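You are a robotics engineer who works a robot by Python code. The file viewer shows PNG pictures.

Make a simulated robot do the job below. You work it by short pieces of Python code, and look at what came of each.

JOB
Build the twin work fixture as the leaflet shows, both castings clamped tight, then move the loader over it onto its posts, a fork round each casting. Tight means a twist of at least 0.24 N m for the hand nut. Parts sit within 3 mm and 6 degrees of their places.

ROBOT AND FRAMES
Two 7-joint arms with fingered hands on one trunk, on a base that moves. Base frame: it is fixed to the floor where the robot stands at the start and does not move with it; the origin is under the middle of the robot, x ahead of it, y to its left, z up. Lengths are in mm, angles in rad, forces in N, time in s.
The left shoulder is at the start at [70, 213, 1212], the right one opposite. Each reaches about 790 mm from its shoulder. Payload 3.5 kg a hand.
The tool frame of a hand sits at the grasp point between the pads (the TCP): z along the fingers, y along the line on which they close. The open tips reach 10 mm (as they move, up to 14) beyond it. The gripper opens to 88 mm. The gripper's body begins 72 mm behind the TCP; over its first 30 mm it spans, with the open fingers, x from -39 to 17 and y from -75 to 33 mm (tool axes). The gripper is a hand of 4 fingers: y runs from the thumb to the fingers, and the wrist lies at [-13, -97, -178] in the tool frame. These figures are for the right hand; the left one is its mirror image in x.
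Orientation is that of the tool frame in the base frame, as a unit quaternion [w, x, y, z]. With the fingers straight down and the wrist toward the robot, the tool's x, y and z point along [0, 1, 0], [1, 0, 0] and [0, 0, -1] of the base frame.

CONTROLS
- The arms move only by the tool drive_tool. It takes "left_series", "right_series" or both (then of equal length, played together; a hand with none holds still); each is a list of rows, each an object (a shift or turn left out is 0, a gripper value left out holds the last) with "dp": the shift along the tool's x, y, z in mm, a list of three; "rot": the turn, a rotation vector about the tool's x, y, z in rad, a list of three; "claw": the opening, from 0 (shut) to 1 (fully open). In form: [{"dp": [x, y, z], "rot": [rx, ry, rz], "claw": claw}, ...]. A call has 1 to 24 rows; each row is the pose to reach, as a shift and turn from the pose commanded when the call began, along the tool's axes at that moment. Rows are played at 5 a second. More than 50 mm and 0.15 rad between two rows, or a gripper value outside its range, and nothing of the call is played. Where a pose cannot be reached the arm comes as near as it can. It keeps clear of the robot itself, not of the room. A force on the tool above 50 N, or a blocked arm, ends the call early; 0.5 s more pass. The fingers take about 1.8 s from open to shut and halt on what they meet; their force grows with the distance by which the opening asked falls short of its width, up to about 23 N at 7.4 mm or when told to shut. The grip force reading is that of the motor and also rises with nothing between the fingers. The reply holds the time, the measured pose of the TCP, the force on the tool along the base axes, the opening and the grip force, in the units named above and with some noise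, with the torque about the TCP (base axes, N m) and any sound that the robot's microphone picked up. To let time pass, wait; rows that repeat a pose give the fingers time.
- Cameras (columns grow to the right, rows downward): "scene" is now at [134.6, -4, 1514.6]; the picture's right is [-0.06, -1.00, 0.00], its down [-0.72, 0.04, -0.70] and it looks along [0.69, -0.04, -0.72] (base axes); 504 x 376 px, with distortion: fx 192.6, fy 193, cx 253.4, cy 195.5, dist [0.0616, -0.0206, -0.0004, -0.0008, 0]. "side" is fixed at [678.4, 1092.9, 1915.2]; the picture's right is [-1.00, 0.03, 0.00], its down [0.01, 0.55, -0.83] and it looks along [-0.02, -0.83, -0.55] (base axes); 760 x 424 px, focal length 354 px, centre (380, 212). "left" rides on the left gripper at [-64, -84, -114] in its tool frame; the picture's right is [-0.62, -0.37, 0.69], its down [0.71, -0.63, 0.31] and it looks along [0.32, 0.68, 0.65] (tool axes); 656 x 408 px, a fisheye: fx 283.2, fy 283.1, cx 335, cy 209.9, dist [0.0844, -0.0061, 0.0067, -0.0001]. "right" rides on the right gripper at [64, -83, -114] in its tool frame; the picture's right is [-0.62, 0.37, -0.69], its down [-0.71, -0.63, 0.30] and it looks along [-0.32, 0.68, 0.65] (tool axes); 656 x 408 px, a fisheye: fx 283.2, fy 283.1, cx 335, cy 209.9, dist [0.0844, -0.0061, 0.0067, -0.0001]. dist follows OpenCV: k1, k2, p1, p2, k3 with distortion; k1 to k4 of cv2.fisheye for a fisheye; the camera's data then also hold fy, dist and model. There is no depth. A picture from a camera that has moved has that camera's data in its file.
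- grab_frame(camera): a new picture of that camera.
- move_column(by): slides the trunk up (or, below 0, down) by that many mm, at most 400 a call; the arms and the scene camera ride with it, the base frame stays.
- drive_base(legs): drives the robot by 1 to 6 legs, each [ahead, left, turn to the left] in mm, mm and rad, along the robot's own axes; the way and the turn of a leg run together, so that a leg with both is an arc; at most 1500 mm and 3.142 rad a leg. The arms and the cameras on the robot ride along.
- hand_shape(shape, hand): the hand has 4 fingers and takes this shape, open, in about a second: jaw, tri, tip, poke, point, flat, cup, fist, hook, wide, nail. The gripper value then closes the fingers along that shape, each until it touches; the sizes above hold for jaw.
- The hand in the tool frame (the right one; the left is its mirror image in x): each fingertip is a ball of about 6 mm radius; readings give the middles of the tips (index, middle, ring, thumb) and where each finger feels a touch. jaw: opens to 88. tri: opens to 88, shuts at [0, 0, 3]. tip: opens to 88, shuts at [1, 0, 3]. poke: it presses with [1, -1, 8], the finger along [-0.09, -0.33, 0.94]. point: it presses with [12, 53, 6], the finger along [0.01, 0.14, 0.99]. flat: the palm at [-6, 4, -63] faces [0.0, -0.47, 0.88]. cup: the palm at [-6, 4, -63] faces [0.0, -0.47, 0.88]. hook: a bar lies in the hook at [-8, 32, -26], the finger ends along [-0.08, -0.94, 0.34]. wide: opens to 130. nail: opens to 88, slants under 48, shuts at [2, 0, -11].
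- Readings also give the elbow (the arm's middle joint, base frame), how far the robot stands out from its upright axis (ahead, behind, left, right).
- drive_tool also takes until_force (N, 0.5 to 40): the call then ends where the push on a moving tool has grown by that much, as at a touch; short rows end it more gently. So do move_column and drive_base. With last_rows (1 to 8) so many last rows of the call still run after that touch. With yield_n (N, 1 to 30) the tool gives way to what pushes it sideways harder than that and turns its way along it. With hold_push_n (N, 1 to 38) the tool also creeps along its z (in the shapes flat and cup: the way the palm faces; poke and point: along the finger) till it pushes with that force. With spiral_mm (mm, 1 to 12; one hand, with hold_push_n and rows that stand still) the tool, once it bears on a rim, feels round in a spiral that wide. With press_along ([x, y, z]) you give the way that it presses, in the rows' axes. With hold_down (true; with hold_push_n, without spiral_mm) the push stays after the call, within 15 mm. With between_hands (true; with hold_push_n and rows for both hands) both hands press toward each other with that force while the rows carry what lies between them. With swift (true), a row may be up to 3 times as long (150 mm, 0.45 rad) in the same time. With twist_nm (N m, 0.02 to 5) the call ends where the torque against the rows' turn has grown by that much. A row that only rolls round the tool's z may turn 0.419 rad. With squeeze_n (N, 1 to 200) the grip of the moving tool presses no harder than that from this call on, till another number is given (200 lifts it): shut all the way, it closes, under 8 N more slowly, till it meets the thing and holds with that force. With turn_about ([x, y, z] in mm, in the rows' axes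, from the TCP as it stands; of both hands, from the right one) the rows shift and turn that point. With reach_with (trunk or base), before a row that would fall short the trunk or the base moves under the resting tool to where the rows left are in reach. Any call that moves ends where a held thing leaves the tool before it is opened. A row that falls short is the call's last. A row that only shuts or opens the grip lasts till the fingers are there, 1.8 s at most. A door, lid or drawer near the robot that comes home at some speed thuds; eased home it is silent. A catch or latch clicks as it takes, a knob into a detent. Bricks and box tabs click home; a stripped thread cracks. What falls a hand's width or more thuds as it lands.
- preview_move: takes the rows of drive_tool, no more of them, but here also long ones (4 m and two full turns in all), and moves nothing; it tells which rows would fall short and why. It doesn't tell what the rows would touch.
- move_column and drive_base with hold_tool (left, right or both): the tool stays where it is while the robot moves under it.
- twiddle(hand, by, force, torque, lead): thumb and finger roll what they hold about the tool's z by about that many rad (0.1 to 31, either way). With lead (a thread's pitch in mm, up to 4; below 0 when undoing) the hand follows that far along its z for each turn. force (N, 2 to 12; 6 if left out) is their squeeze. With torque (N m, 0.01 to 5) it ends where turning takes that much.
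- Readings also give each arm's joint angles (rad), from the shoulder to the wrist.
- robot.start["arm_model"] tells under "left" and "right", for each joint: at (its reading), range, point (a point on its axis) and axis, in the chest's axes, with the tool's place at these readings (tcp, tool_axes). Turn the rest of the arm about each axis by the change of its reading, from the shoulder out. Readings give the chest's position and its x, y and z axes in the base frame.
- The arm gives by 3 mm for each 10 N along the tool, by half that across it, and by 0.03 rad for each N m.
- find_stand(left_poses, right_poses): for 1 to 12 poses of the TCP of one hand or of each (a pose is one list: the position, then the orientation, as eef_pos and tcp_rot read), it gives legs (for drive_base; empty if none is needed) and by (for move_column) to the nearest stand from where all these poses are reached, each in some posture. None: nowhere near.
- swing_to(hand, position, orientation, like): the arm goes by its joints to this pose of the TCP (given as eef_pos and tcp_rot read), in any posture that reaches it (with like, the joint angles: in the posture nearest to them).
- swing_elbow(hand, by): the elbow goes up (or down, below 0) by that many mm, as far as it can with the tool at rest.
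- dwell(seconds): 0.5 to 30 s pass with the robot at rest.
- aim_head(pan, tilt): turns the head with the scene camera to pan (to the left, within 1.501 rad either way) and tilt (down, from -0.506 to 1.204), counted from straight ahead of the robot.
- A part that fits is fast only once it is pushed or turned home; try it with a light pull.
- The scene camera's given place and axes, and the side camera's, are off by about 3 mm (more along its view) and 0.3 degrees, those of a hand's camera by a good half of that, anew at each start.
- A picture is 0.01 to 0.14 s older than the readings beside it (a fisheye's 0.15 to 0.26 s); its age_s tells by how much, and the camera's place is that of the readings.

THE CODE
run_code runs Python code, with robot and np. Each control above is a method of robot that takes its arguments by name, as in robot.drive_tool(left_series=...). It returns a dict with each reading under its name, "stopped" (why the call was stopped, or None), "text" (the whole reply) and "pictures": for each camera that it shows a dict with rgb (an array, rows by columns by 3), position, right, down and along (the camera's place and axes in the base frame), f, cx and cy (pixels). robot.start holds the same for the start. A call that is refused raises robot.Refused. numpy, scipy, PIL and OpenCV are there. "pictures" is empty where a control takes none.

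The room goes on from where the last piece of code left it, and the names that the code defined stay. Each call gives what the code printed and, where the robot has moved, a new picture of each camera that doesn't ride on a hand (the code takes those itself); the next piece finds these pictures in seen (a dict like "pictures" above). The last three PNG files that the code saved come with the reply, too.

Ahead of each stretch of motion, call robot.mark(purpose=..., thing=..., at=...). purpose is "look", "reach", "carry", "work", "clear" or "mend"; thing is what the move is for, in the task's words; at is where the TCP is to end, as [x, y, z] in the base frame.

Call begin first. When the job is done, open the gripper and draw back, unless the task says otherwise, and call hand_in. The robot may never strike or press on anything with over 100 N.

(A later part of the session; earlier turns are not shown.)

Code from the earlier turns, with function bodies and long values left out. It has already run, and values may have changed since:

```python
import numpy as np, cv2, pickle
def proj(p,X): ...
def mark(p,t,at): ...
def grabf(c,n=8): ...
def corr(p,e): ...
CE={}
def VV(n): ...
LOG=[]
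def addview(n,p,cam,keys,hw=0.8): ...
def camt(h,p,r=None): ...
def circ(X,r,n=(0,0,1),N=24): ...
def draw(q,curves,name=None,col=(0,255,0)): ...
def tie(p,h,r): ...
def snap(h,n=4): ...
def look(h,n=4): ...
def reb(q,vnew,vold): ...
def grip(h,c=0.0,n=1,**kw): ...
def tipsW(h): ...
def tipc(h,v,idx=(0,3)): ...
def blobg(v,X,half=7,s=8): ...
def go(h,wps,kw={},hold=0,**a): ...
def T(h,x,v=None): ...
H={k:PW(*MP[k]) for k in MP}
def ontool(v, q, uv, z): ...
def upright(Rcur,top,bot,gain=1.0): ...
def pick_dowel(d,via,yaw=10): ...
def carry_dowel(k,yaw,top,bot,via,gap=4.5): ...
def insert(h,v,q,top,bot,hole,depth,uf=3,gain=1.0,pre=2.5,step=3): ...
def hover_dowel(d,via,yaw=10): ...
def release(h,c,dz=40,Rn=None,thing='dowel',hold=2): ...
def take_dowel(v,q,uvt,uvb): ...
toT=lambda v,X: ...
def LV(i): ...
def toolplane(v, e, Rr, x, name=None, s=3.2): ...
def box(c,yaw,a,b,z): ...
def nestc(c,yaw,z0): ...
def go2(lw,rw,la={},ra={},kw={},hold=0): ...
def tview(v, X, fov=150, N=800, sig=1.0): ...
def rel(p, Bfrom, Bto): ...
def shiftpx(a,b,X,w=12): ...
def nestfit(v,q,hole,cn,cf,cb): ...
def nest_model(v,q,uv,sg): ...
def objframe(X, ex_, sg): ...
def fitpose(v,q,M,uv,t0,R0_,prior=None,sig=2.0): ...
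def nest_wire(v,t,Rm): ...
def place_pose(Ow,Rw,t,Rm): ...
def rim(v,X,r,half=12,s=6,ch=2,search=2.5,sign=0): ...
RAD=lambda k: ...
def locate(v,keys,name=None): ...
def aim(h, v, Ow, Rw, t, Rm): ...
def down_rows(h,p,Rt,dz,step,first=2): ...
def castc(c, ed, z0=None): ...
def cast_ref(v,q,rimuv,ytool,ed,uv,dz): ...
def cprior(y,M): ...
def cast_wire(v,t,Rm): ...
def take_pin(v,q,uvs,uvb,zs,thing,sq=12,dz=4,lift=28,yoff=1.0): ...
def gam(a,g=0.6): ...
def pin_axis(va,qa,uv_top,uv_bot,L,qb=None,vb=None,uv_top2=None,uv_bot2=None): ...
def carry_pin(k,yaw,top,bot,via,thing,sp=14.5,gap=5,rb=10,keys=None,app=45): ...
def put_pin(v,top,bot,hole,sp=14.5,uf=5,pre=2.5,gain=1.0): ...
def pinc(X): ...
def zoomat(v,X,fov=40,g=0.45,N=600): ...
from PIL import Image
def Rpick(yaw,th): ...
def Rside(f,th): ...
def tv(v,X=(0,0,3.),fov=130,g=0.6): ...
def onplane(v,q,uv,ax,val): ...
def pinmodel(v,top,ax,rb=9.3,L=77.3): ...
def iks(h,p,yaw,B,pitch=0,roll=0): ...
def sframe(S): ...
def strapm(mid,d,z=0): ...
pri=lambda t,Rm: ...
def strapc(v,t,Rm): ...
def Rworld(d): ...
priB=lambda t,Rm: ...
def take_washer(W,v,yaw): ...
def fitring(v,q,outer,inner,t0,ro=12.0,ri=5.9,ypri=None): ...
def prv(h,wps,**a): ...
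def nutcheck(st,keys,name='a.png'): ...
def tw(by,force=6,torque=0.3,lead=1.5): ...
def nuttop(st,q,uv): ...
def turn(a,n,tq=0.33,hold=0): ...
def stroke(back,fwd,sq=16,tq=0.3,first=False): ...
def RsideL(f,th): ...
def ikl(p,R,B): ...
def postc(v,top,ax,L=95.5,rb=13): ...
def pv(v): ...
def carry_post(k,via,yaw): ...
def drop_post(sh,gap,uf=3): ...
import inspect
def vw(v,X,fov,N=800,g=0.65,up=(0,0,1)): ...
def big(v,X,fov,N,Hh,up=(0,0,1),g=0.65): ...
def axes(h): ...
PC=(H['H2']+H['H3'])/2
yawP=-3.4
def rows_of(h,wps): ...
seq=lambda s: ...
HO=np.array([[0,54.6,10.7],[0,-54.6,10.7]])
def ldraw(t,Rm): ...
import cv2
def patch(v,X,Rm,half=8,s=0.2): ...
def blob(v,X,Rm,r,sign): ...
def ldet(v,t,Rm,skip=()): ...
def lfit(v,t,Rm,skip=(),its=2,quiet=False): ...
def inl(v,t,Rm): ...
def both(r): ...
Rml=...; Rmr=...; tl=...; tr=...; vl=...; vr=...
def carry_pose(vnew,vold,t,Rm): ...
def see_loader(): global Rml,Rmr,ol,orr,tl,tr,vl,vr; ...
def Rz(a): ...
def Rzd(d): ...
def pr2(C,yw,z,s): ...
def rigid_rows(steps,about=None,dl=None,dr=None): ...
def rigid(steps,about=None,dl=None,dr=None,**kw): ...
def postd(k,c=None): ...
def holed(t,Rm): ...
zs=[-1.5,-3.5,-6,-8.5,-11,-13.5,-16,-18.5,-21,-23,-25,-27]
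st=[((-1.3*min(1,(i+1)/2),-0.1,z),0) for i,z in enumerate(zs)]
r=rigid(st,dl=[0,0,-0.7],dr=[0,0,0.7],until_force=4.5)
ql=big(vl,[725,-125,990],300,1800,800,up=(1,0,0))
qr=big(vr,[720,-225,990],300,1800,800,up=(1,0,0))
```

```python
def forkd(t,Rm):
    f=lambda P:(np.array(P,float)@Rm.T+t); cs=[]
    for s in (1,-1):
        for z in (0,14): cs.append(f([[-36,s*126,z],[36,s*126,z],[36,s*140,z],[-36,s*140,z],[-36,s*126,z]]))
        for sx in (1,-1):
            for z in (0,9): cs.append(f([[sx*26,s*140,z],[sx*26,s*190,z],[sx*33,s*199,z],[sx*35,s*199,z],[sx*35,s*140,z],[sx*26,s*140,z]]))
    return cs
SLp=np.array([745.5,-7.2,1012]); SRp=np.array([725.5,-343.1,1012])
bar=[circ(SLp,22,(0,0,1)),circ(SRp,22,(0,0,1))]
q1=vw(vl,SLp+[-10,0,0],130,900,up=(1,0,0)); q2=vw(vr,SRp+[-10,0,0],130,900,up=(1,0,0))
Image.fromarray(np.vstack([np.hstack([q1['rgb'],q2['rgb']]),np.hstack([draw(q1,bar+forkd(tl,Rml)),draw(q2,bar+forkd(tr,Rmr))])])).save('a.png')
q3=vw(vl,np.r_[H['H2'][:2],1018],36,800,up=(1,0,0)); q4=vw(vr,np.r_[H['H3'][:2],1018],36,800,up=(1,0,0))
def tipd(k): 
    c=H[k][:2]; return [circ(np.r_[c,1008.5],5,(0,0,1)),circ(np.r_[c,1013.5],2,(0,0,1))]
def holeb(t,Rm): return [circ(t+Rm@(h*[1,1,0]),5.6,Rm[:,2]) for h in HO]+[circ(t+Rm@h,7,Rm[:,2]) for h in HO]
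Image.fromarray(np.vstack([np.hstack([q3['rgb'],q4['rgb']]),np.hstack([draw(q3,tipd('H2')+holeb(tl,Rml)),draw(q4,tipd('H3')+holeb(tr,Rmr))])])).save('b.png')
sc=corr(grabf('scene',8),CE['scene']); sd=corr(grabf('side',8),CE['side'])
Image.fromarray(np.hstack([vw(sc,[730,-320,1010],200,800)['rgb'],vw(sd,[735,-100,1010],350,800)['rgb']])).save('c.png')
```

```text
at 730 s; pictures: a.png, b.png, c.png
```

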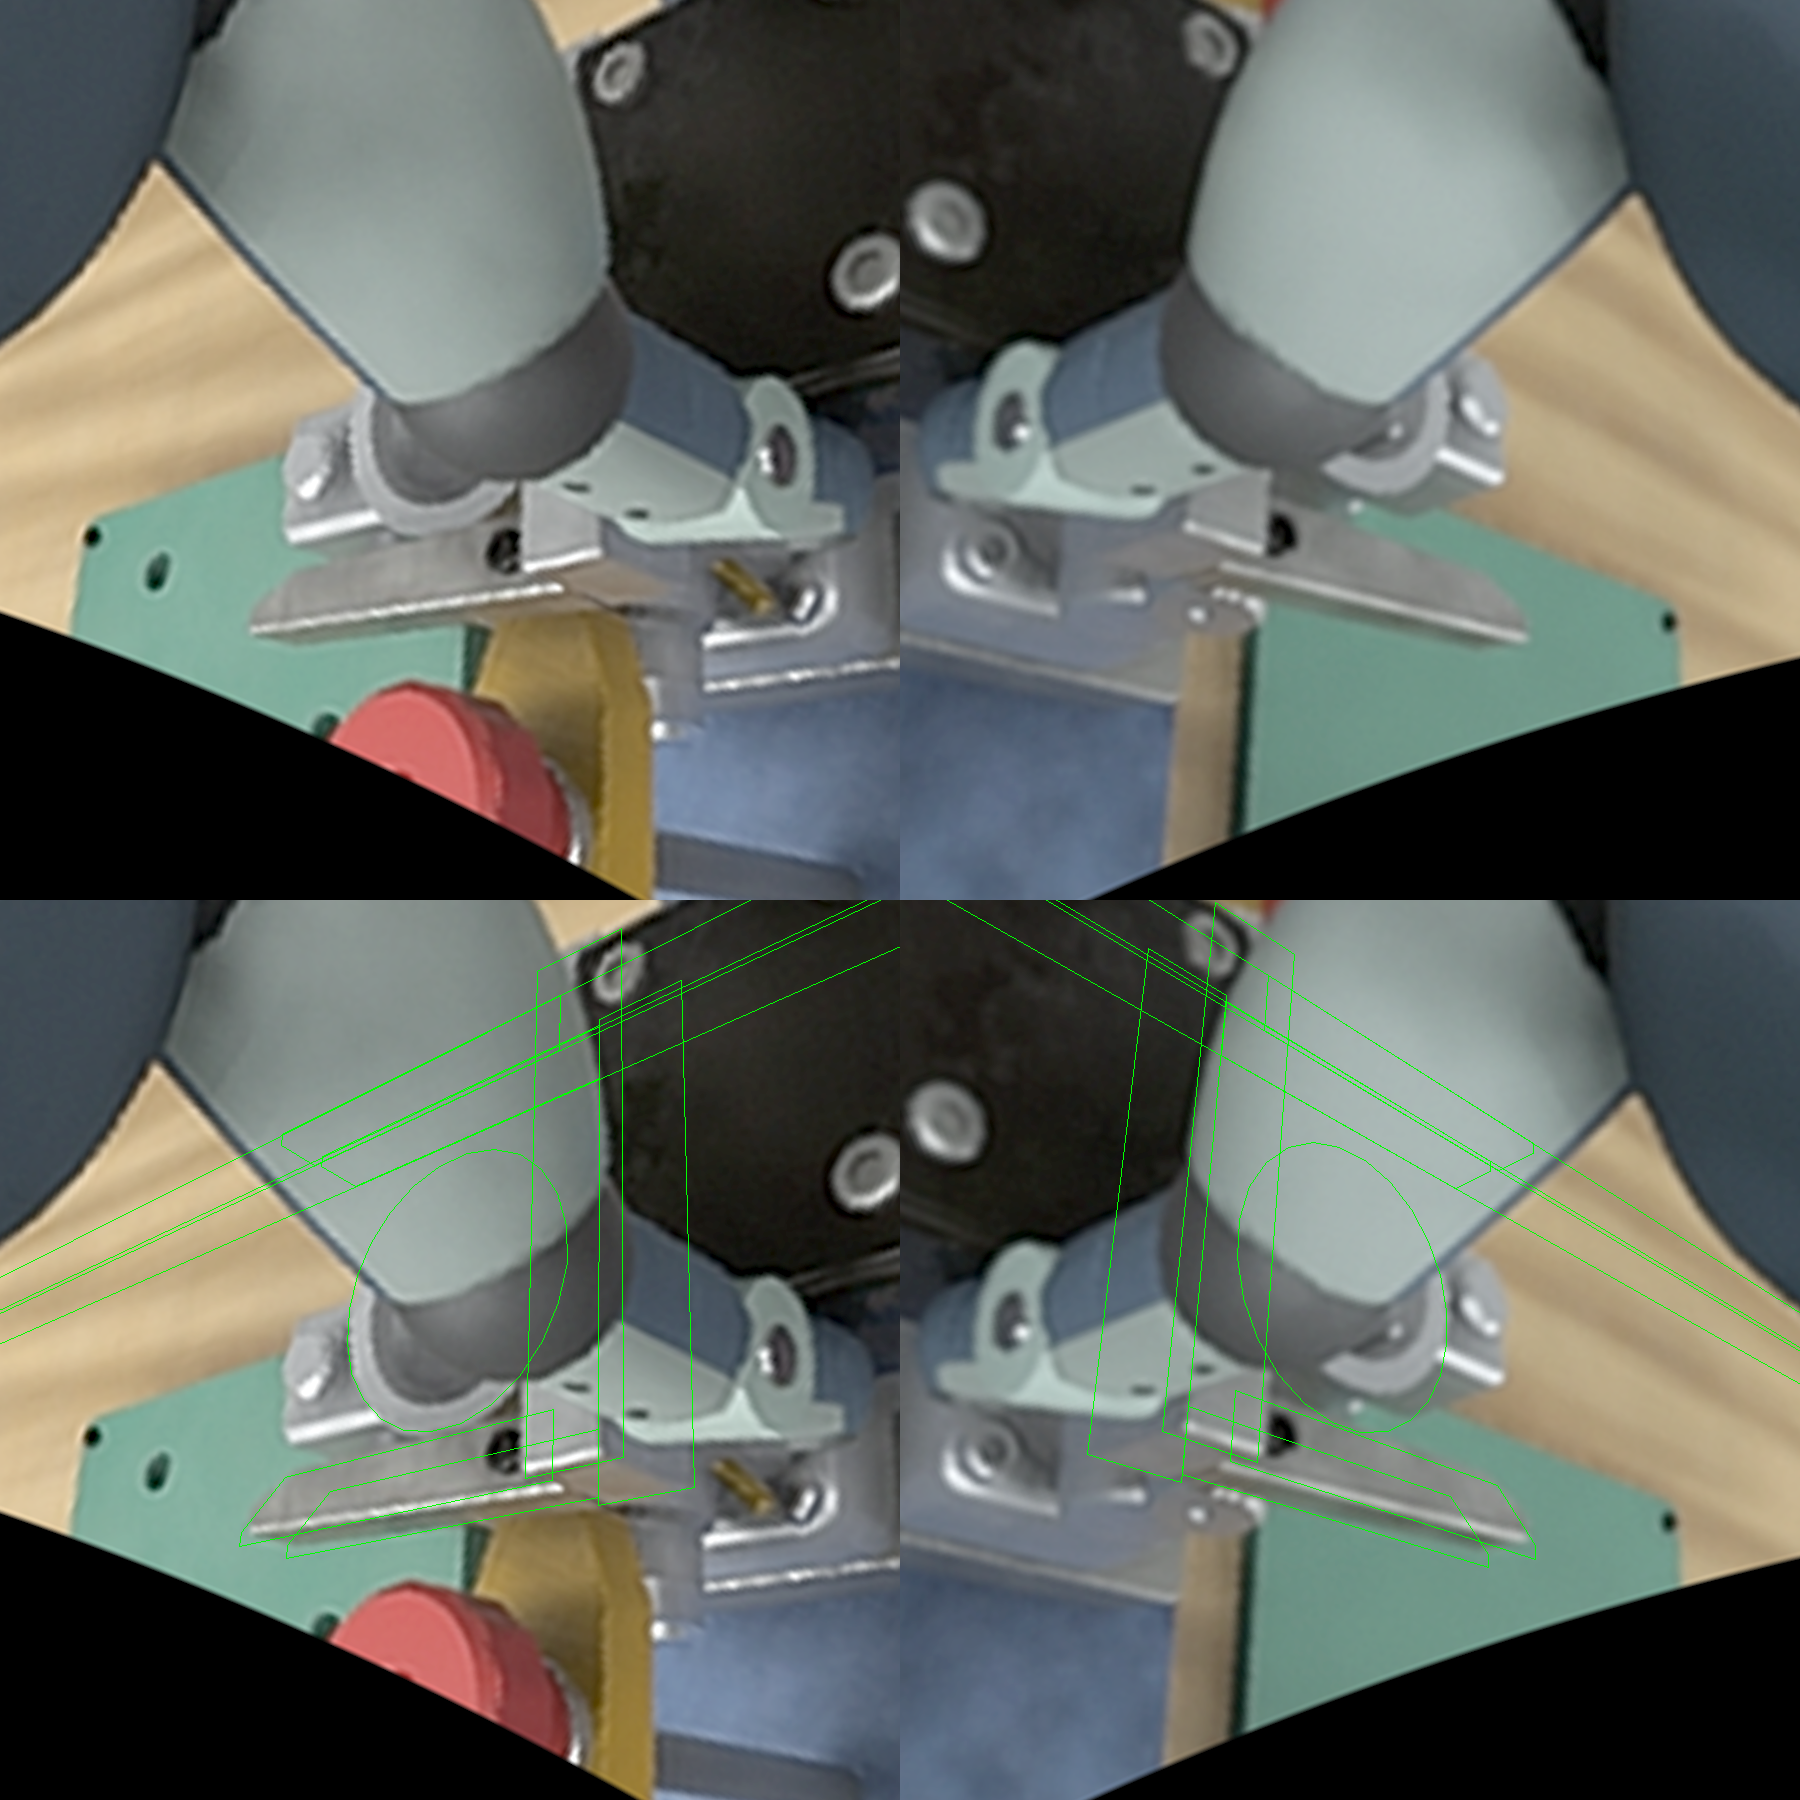

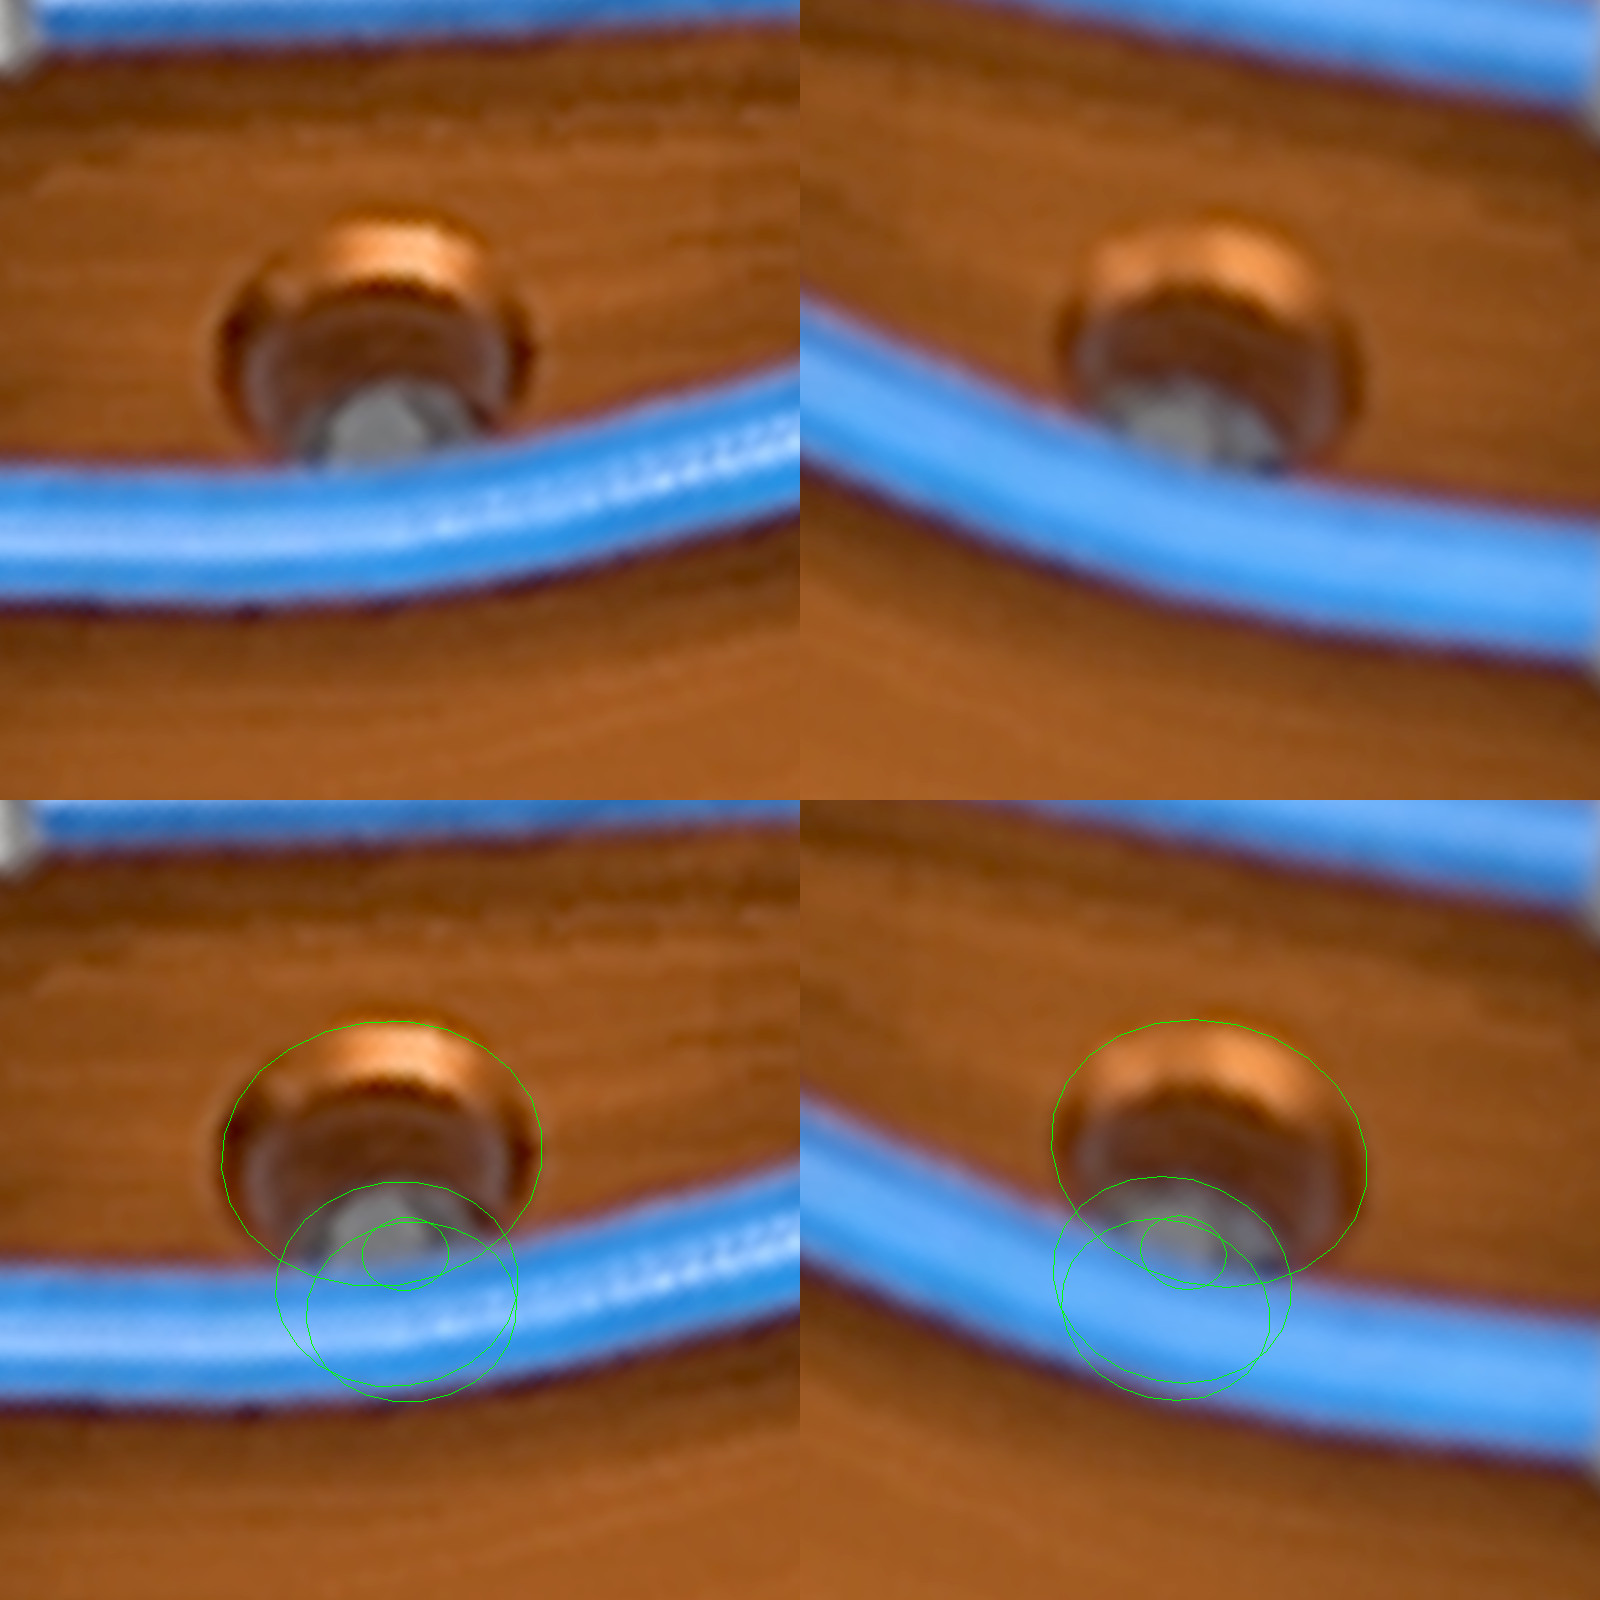

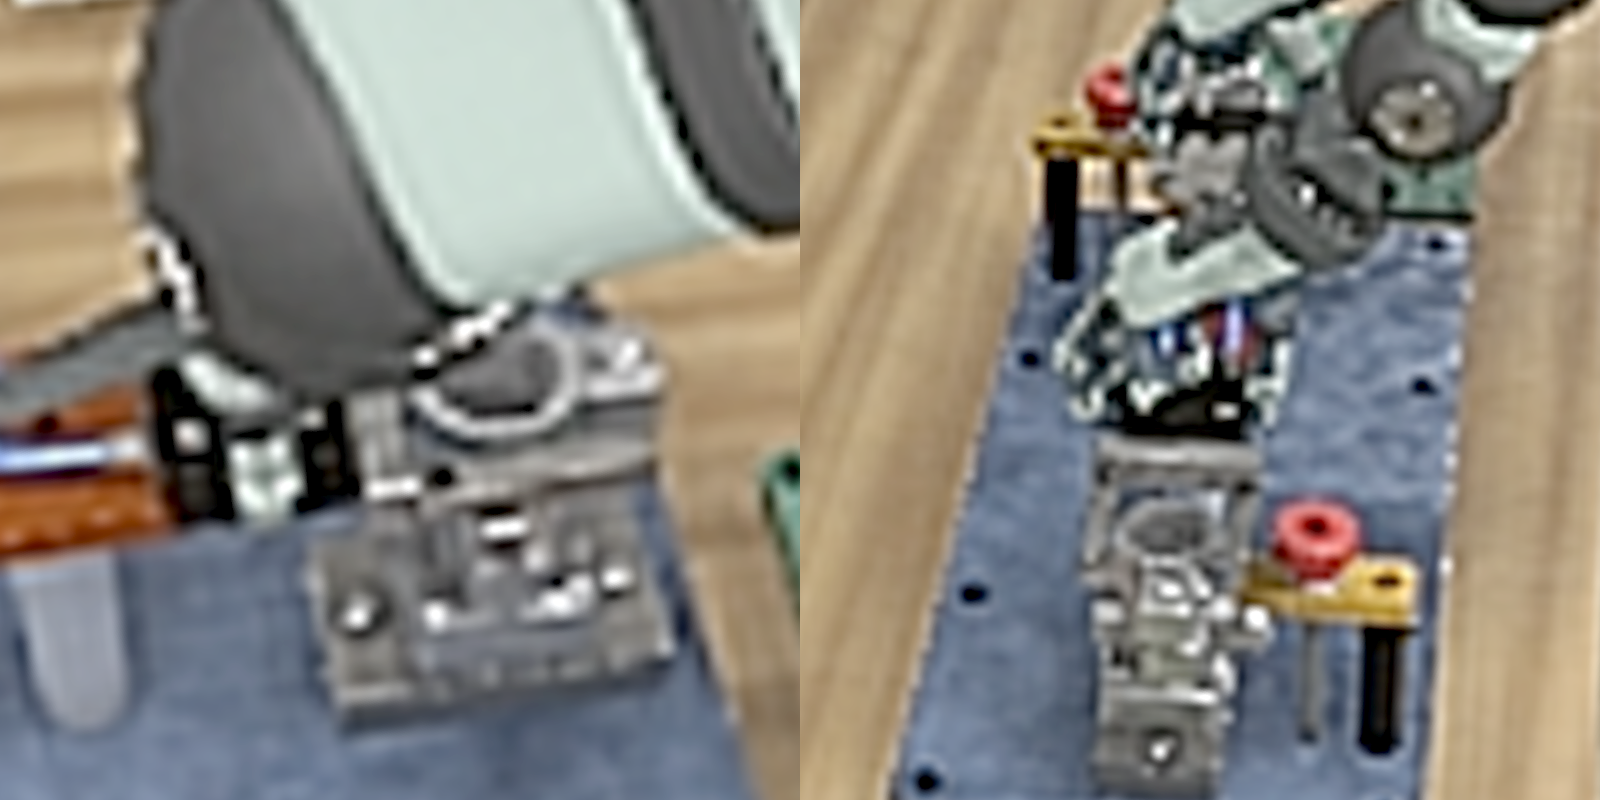

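```python
print([ (i,LOG[i][0],LOG[i][1] if not isinstance(LOG[i][1],dict) else None) for i in range(76,len(LOG))][:5])
res=[]
for i in range(74,len(LOG)):
    v=LV(i); d=SRp-v['position']; dist=np.linalg.norm(d); ang=np.degrees(np.arccos(d@v['along']/dist)); uv=proj(v,[SRp])[0]
    if 10<uv[0]<646 and 10<uv[1]<398 and ang<75 and dist<420: res.append(i); print(i,LOG[i][0] if not isinstance(LOG[i][0],dict) else '',round(dist),v['position'].round(),uv.round())
```

```text
[(76, 'right', None), (77, 'left', None), (78, 'right', None), (79, 'left', None), (80, 'right', None)]
74 right 252 [ 632. -278. 1237.] [239. 271.]
76 right 165 [ 639. -278. 1136.] [304. 262.]
78 right 155 [ 637. -277. 1121.] [325. 257.]
80 right 154 [ 637. -278. 1119.] [326. 256.]
82 right 298 [ 603. -496. 1236.] [92. 70.]
94 right 299 [ 603. -496. 1238.] [92. 71.]
102 right 162 [ 805. -472. 1069.] [116. 302.]
104 right 156 [ 806. -474. 1041.] [ 86. 273.]
106 right 251 [ 613. -565. 1046.] [485. 134.]
107 right 248 [ 614. -564. 1015.] [520. 118.]
108 right 250 [ 613. -565. 1040.] [492. 132.]
109 right 174 [ 726. -424. 1166.] [202. 201.]
110 right 127 [ 729. -423. 1111.] [236. 156.]
111 right 168 [ 731. -424. 1159.] [201. 195.]
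124 right 135 [ 708. -411. 1127.] [214. 187.]
125 right 117 [ 709. -410. 1107.] [231. 169.]
131 right 202 [ 598. -339. 1169.] [294. 240.]
138 right 334 [ 574. -638. 1056.] [413.  11.]
141 right 159 [ 713. -415. 1153.] [203. 202.]
142 right 144 [ 714. -416. 1135.] [214. 190.]
143 right 143 [ 714. -416. 1135.] [214. 189.]
144 right 148 [ 698. -425. 1132.] [237. 182.]
145 right 206 [ 866. -433. 1134.] [351. 215.]
146 right 206 [ 866. -433. 1134.] [351. 215.]
147 right 196 [ 815. -446. 1153.] [284. 171.]
148 right 208 [ 894. -365. 1132.] [371. 224.]
149 right 184 [ 822. -444. 1131.] [312. 163.]
150 right 179 [ 809. -448. 1131.] [303. 159.]
151 right 293 [ 543. -569. 1056.] [429.  44.]
152 right 289 [ 543. -567. 1023.] [462.  25.]
169 left 203 [ 629. -208. 1128.] [376.  98.]
170 right 269 [ 600. -482. 1206.] [288. 181.]
171 left 191 [ 630. -206. 1105.] [356.  74.]
172 right 269 [ 600. -482. 1206.] [288. 181.]
176 right 269 [ 600. -482. 1206.] [289. 180.]
178 right 269 [ 600. -482. 1206.] [289. 180.]
180 right 269 [ 600. -482. 1206.] [289. 180.]
190 right 212 [ 679. -212. 1172.] [318. 359.]
192 right 207 [ 652. -209. 1151.] [354. 327.]
194 right 203 [ 649. -209. 1143.] [364. 324.]
at 730 s; pictures: none, as the robot has not moved
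```

```python
ex=np.array([np.cos(np.radians(-3.4)),np.sin(np.radians(-3.4)),0]); ey=np.array([-ex[1],ex[0],0])
cs=castc(SRp[:2],-ey[:2]) if False else None
try:
    cs=castc(SRp[:2],-ey)
except Exception as e:
    print('err',e)
    try: cs=castc(SRp,-ey)
    except Exception as e: print('err2',e)
if cs is not None:
    for c in cs: c=np.array(c); print(c.shape,c.min(0).round(1),c.max(0).round(1))
ims=[]
for i in (80,111,131,141,147,149,171,178):
    v=LV(i); q=vw(v,SRp+[0,0,-40],170,600)
    a=draw(q,[circ(SRp,22,(0,0,1))]+(cs or [])); cv2.putText(a,str(i),(10,30),0,1,(255,0,0),2); ims.append(a)
Image.fromarray(np.vstack([np.hstack(ims[:4]),np.hstack(ims[4:])])).save('a.png')
```

```text
err operands could not be broadcast together with shapes (2,) (25,3) 
err2 operands could not be broadcast together with shapes (3,3) (25,9)
at 730 s; pictures: none, as the robot has not moved
```

```python
try:
    cs=castc(SRp[:2],-ey[:2],924); 
except Exception as e: print(e)
for args in [(SRp,-ey[:2]),(SRp[:2],-93.4),(SRp,-93.4),(SRp,np.radians(-93.4))]:
    try:
        cs=castc(*args); print('ok',args)
        for c in cs: c=np.array(c); print(c.shape,c.min(0).round(1),c.max(0).round(1))
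        break
    except Exception as e: print('err',e)
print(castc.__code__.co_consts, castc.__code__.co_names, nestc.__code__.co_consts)
```

```text
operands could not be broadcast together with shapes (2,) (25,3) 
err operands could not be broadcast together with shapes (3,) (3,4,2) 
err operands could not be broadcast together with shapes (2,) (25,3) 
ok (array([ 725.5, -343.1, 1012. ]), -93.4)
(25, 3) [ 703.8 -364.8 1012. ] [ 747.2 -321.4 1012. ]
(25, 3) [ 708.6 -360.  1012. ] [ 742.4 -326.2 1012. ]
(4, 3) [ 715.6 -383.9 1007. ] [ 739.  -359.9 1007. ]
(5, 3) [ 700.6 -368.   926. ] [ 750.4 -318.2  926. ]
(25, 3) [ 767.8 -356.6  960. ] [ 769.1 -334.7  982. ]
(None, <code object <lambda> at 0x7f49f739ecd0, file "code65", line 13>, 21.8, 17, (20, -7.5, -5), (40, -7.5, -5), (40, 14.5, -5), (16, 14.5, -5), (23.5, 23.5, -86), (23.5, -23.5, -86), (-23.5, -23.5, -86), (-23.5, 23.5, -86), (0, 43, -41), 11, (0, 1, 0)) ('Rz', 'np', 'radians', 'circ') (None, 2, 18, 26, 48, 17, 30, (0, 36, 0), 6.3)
at 730 s; pictures: none, as the robot has not moved
```

View /workdir/runs/start0/a.png

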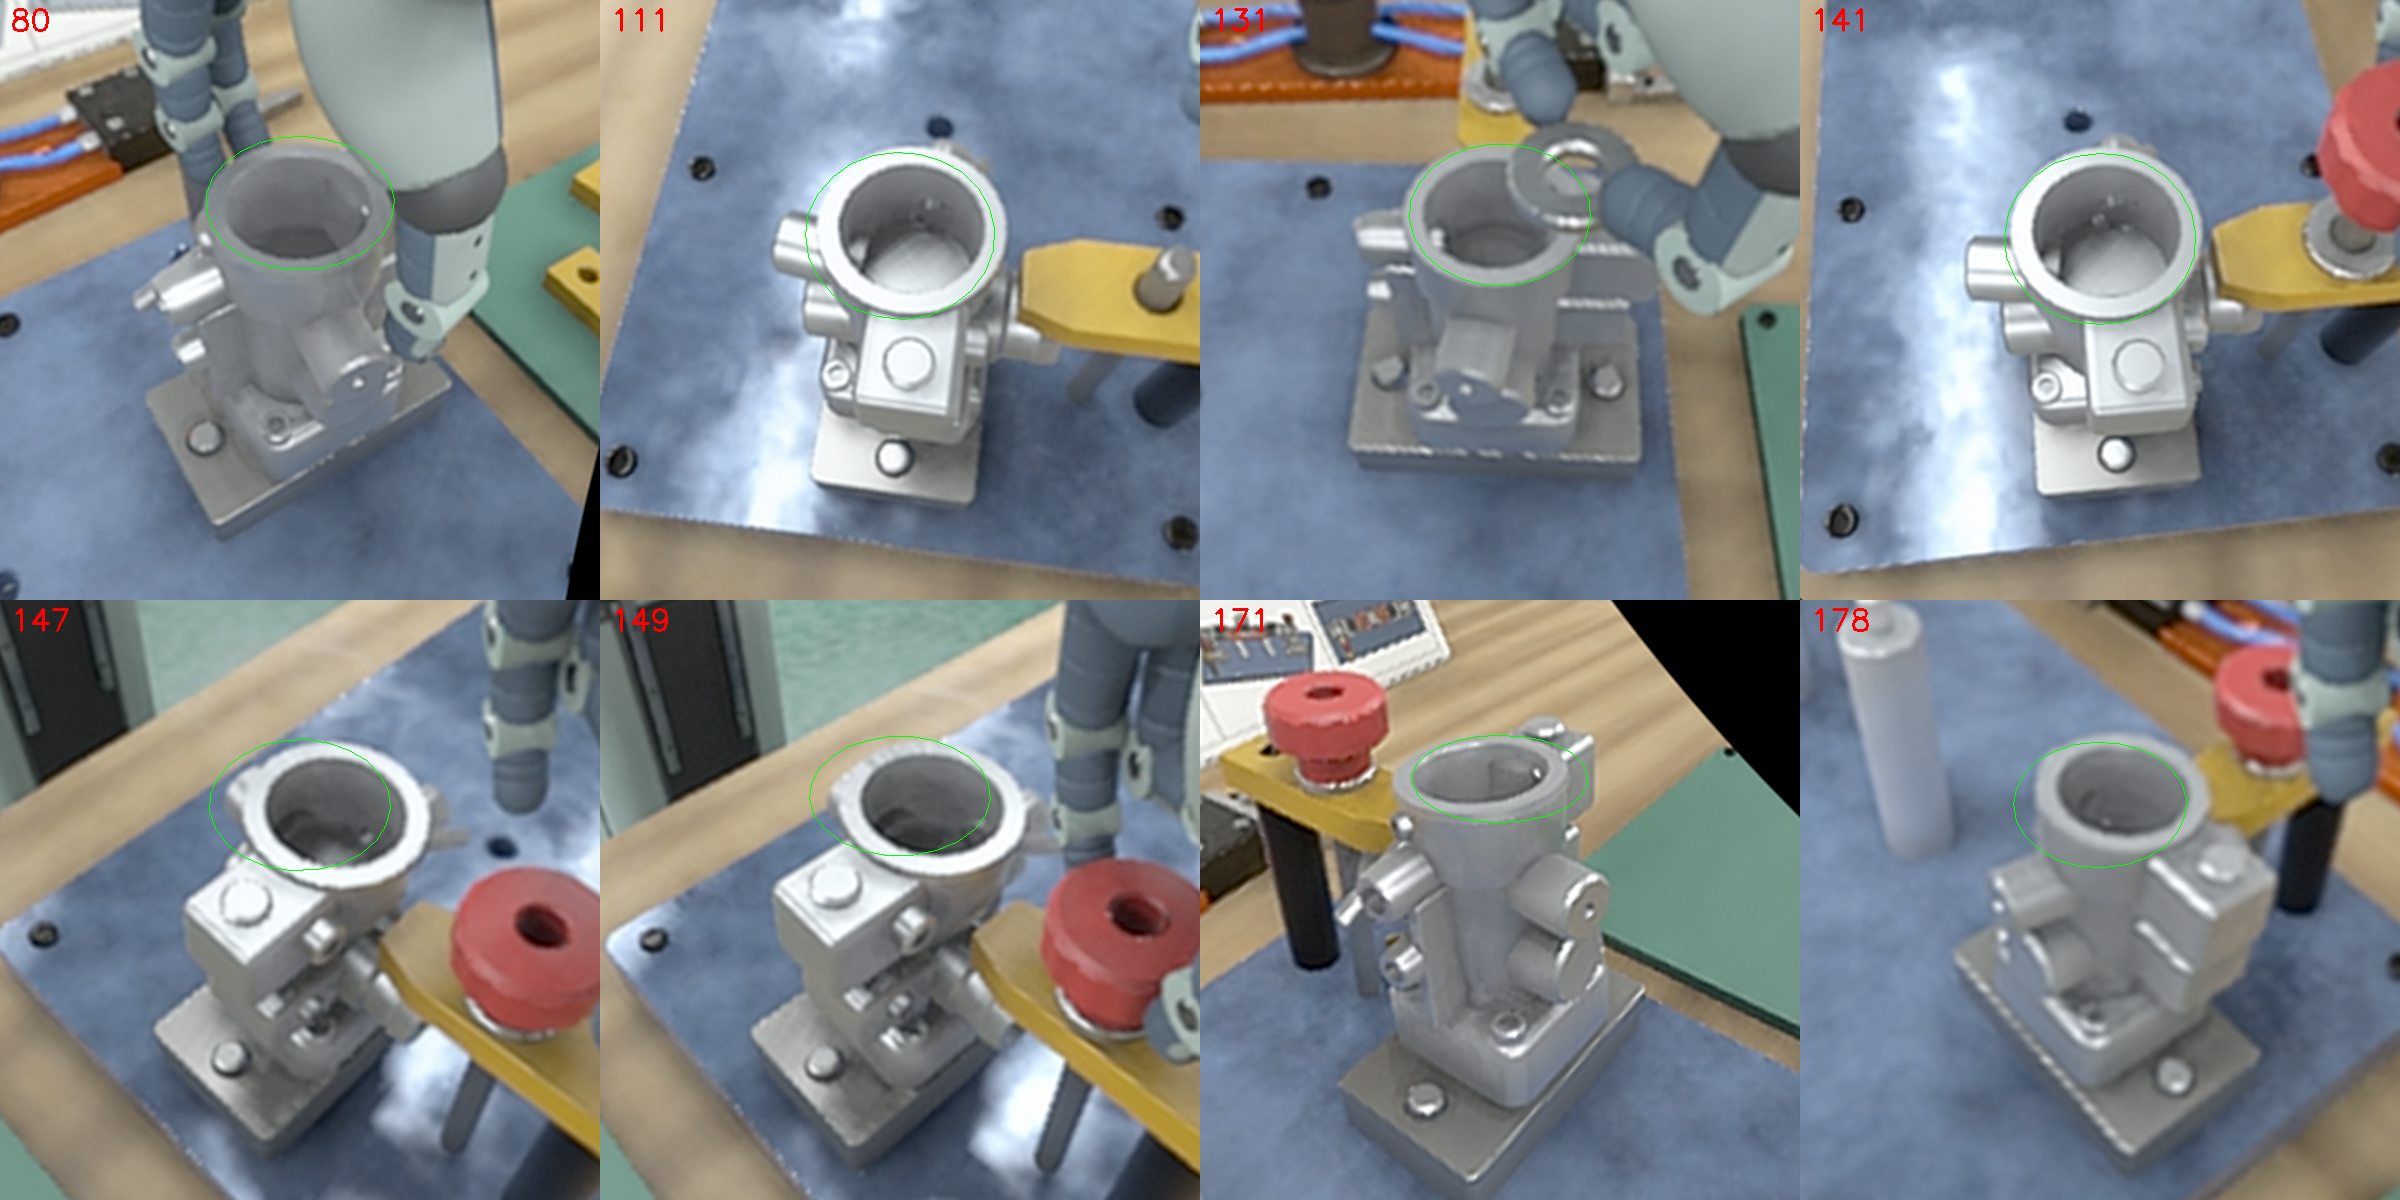

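```python
def loc2(v,keys): return locate(locate(v,keys),keys)
V={}
for i,keys in ((141,'B3 F3 F2 B2'),(144,'F3 F2 B3'),(178,'B3 F3 F2 F1'),(171,'F2 B2'),(149,'F3 F2'),(150,'F3 F2')):
    print(i); V[i]=loc2(LV(i),keys)
cs=castc(SRp,-93.4)
ims=[]
for i in (141,144,149,150,171,178):
    q=vw(V[i],SRp+[0,0,-40],170,750)
    a=draw(q,cs); cv2.putText(a,str(i),(10,30),0,1,(255,0,0),2); ims.append(a)
Image.fromarray(np.vstack([np.hstack(ims[:3]),np.hstack(ims[3:])])).save('a.png')
ims=[]
for i in (106,107,138,151,152,145):
    q=vw(LV(i),SRp+[25,0,-45],190,750)
    a=draw(q,cs[:1]); cv2.putText(a,str(i),(10,30),0,1,(255,0,0),2); ims.append(a)
Image.fromarray(np.vstack([np.hstack(ims[:3]),np.hstack(ims[3:])])).save('b.png')
```

```text
141
locate [-2.77 -1.69  1.14 -0.44  0.68 -0.29] res mm [('B3', [0.2, -0.2]), ('F3', [0.2, 0.0]), ('F2', [0.1, 0.2]), ('B2', [-1.8, -0.2])]
locate [-0.08 -0.11  0.23  0.02 -0.18 -0.42] res mm [('B3', [0.3, -0.4]), ('F3', [0.1, -0.0]), ('F2', [0.0, 0.2]), ('B2', [-1.6, -0.2])]
144
locate [-2.64 -1.46  0.91 -0.65  0.68  0.02] res mm [('F3', [0.2, 0.0]), ('F2', [-0.1, 0.0]), ('B3', [-0.1, 0.0])]
locate [-0.05 -0.    0.16 -0.19 -0.07 -0.16] res mm [('F3', [0.1, -0.0]), ('F2', [-0.1, 0.1]), ('B3', [-0.0, -0.0])]
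178
locate [-1.23 -0.4   1.04  0.18  0.26  0.11] res mm [('B3', [-0.4, 0.0]), ('F3', [0.2, 0.0]), ('F2', [0.2, 0.0]), ('F1', [-0.1, -0.3])]
locate [-0.17 -0.13  0.32 -0.08 -0.19 -0.13] res mm [('B3', [-0.3, -0.1]), ('F3', [0.1, -0.0]), ('F2', [0.1, 0.1]), ('F1', [-0.1, -0.0])]
171
locate [ 0.3  -1.66  1.73 -0.73 -0.09 10.93] res mm [('F2', [0.0, 0.4]), ('B2', [0.3, -3.1])]
locate [-0.12 -0.12  0.06 -0.05  0.52  4.34] res mm [('F2', [0.0, 0.2]), ('B2', [0.4, -2.5])]
149
locate [ 0.48 -2.53  2.77 -0.32  0.31 -0.27] res mm [('F3', [1.4, 1.5]), ('F2', [-5.8, -2.6])]
locate [ 0.75 -1.05  1.92 -0.13  0.14 -0.46] res mm [('F3', [0.5, 1.1]), ('F2', [-2.7, -5.1])]
150
locate [-3.36 -0.88 -0.23 -1.29  0.68  0.4 ] res mm [('F3', [0.3, -0.2]), ('F2', [-0.4, 0.8])]
locate [0.2  0.01 0.94 1.18 0.19 0.52] res mm [('F3', [-0.4, 0.3]), ('F2', [1.0, -1.7])]
at 730 s; pictures: none, as the robot has not moved
```

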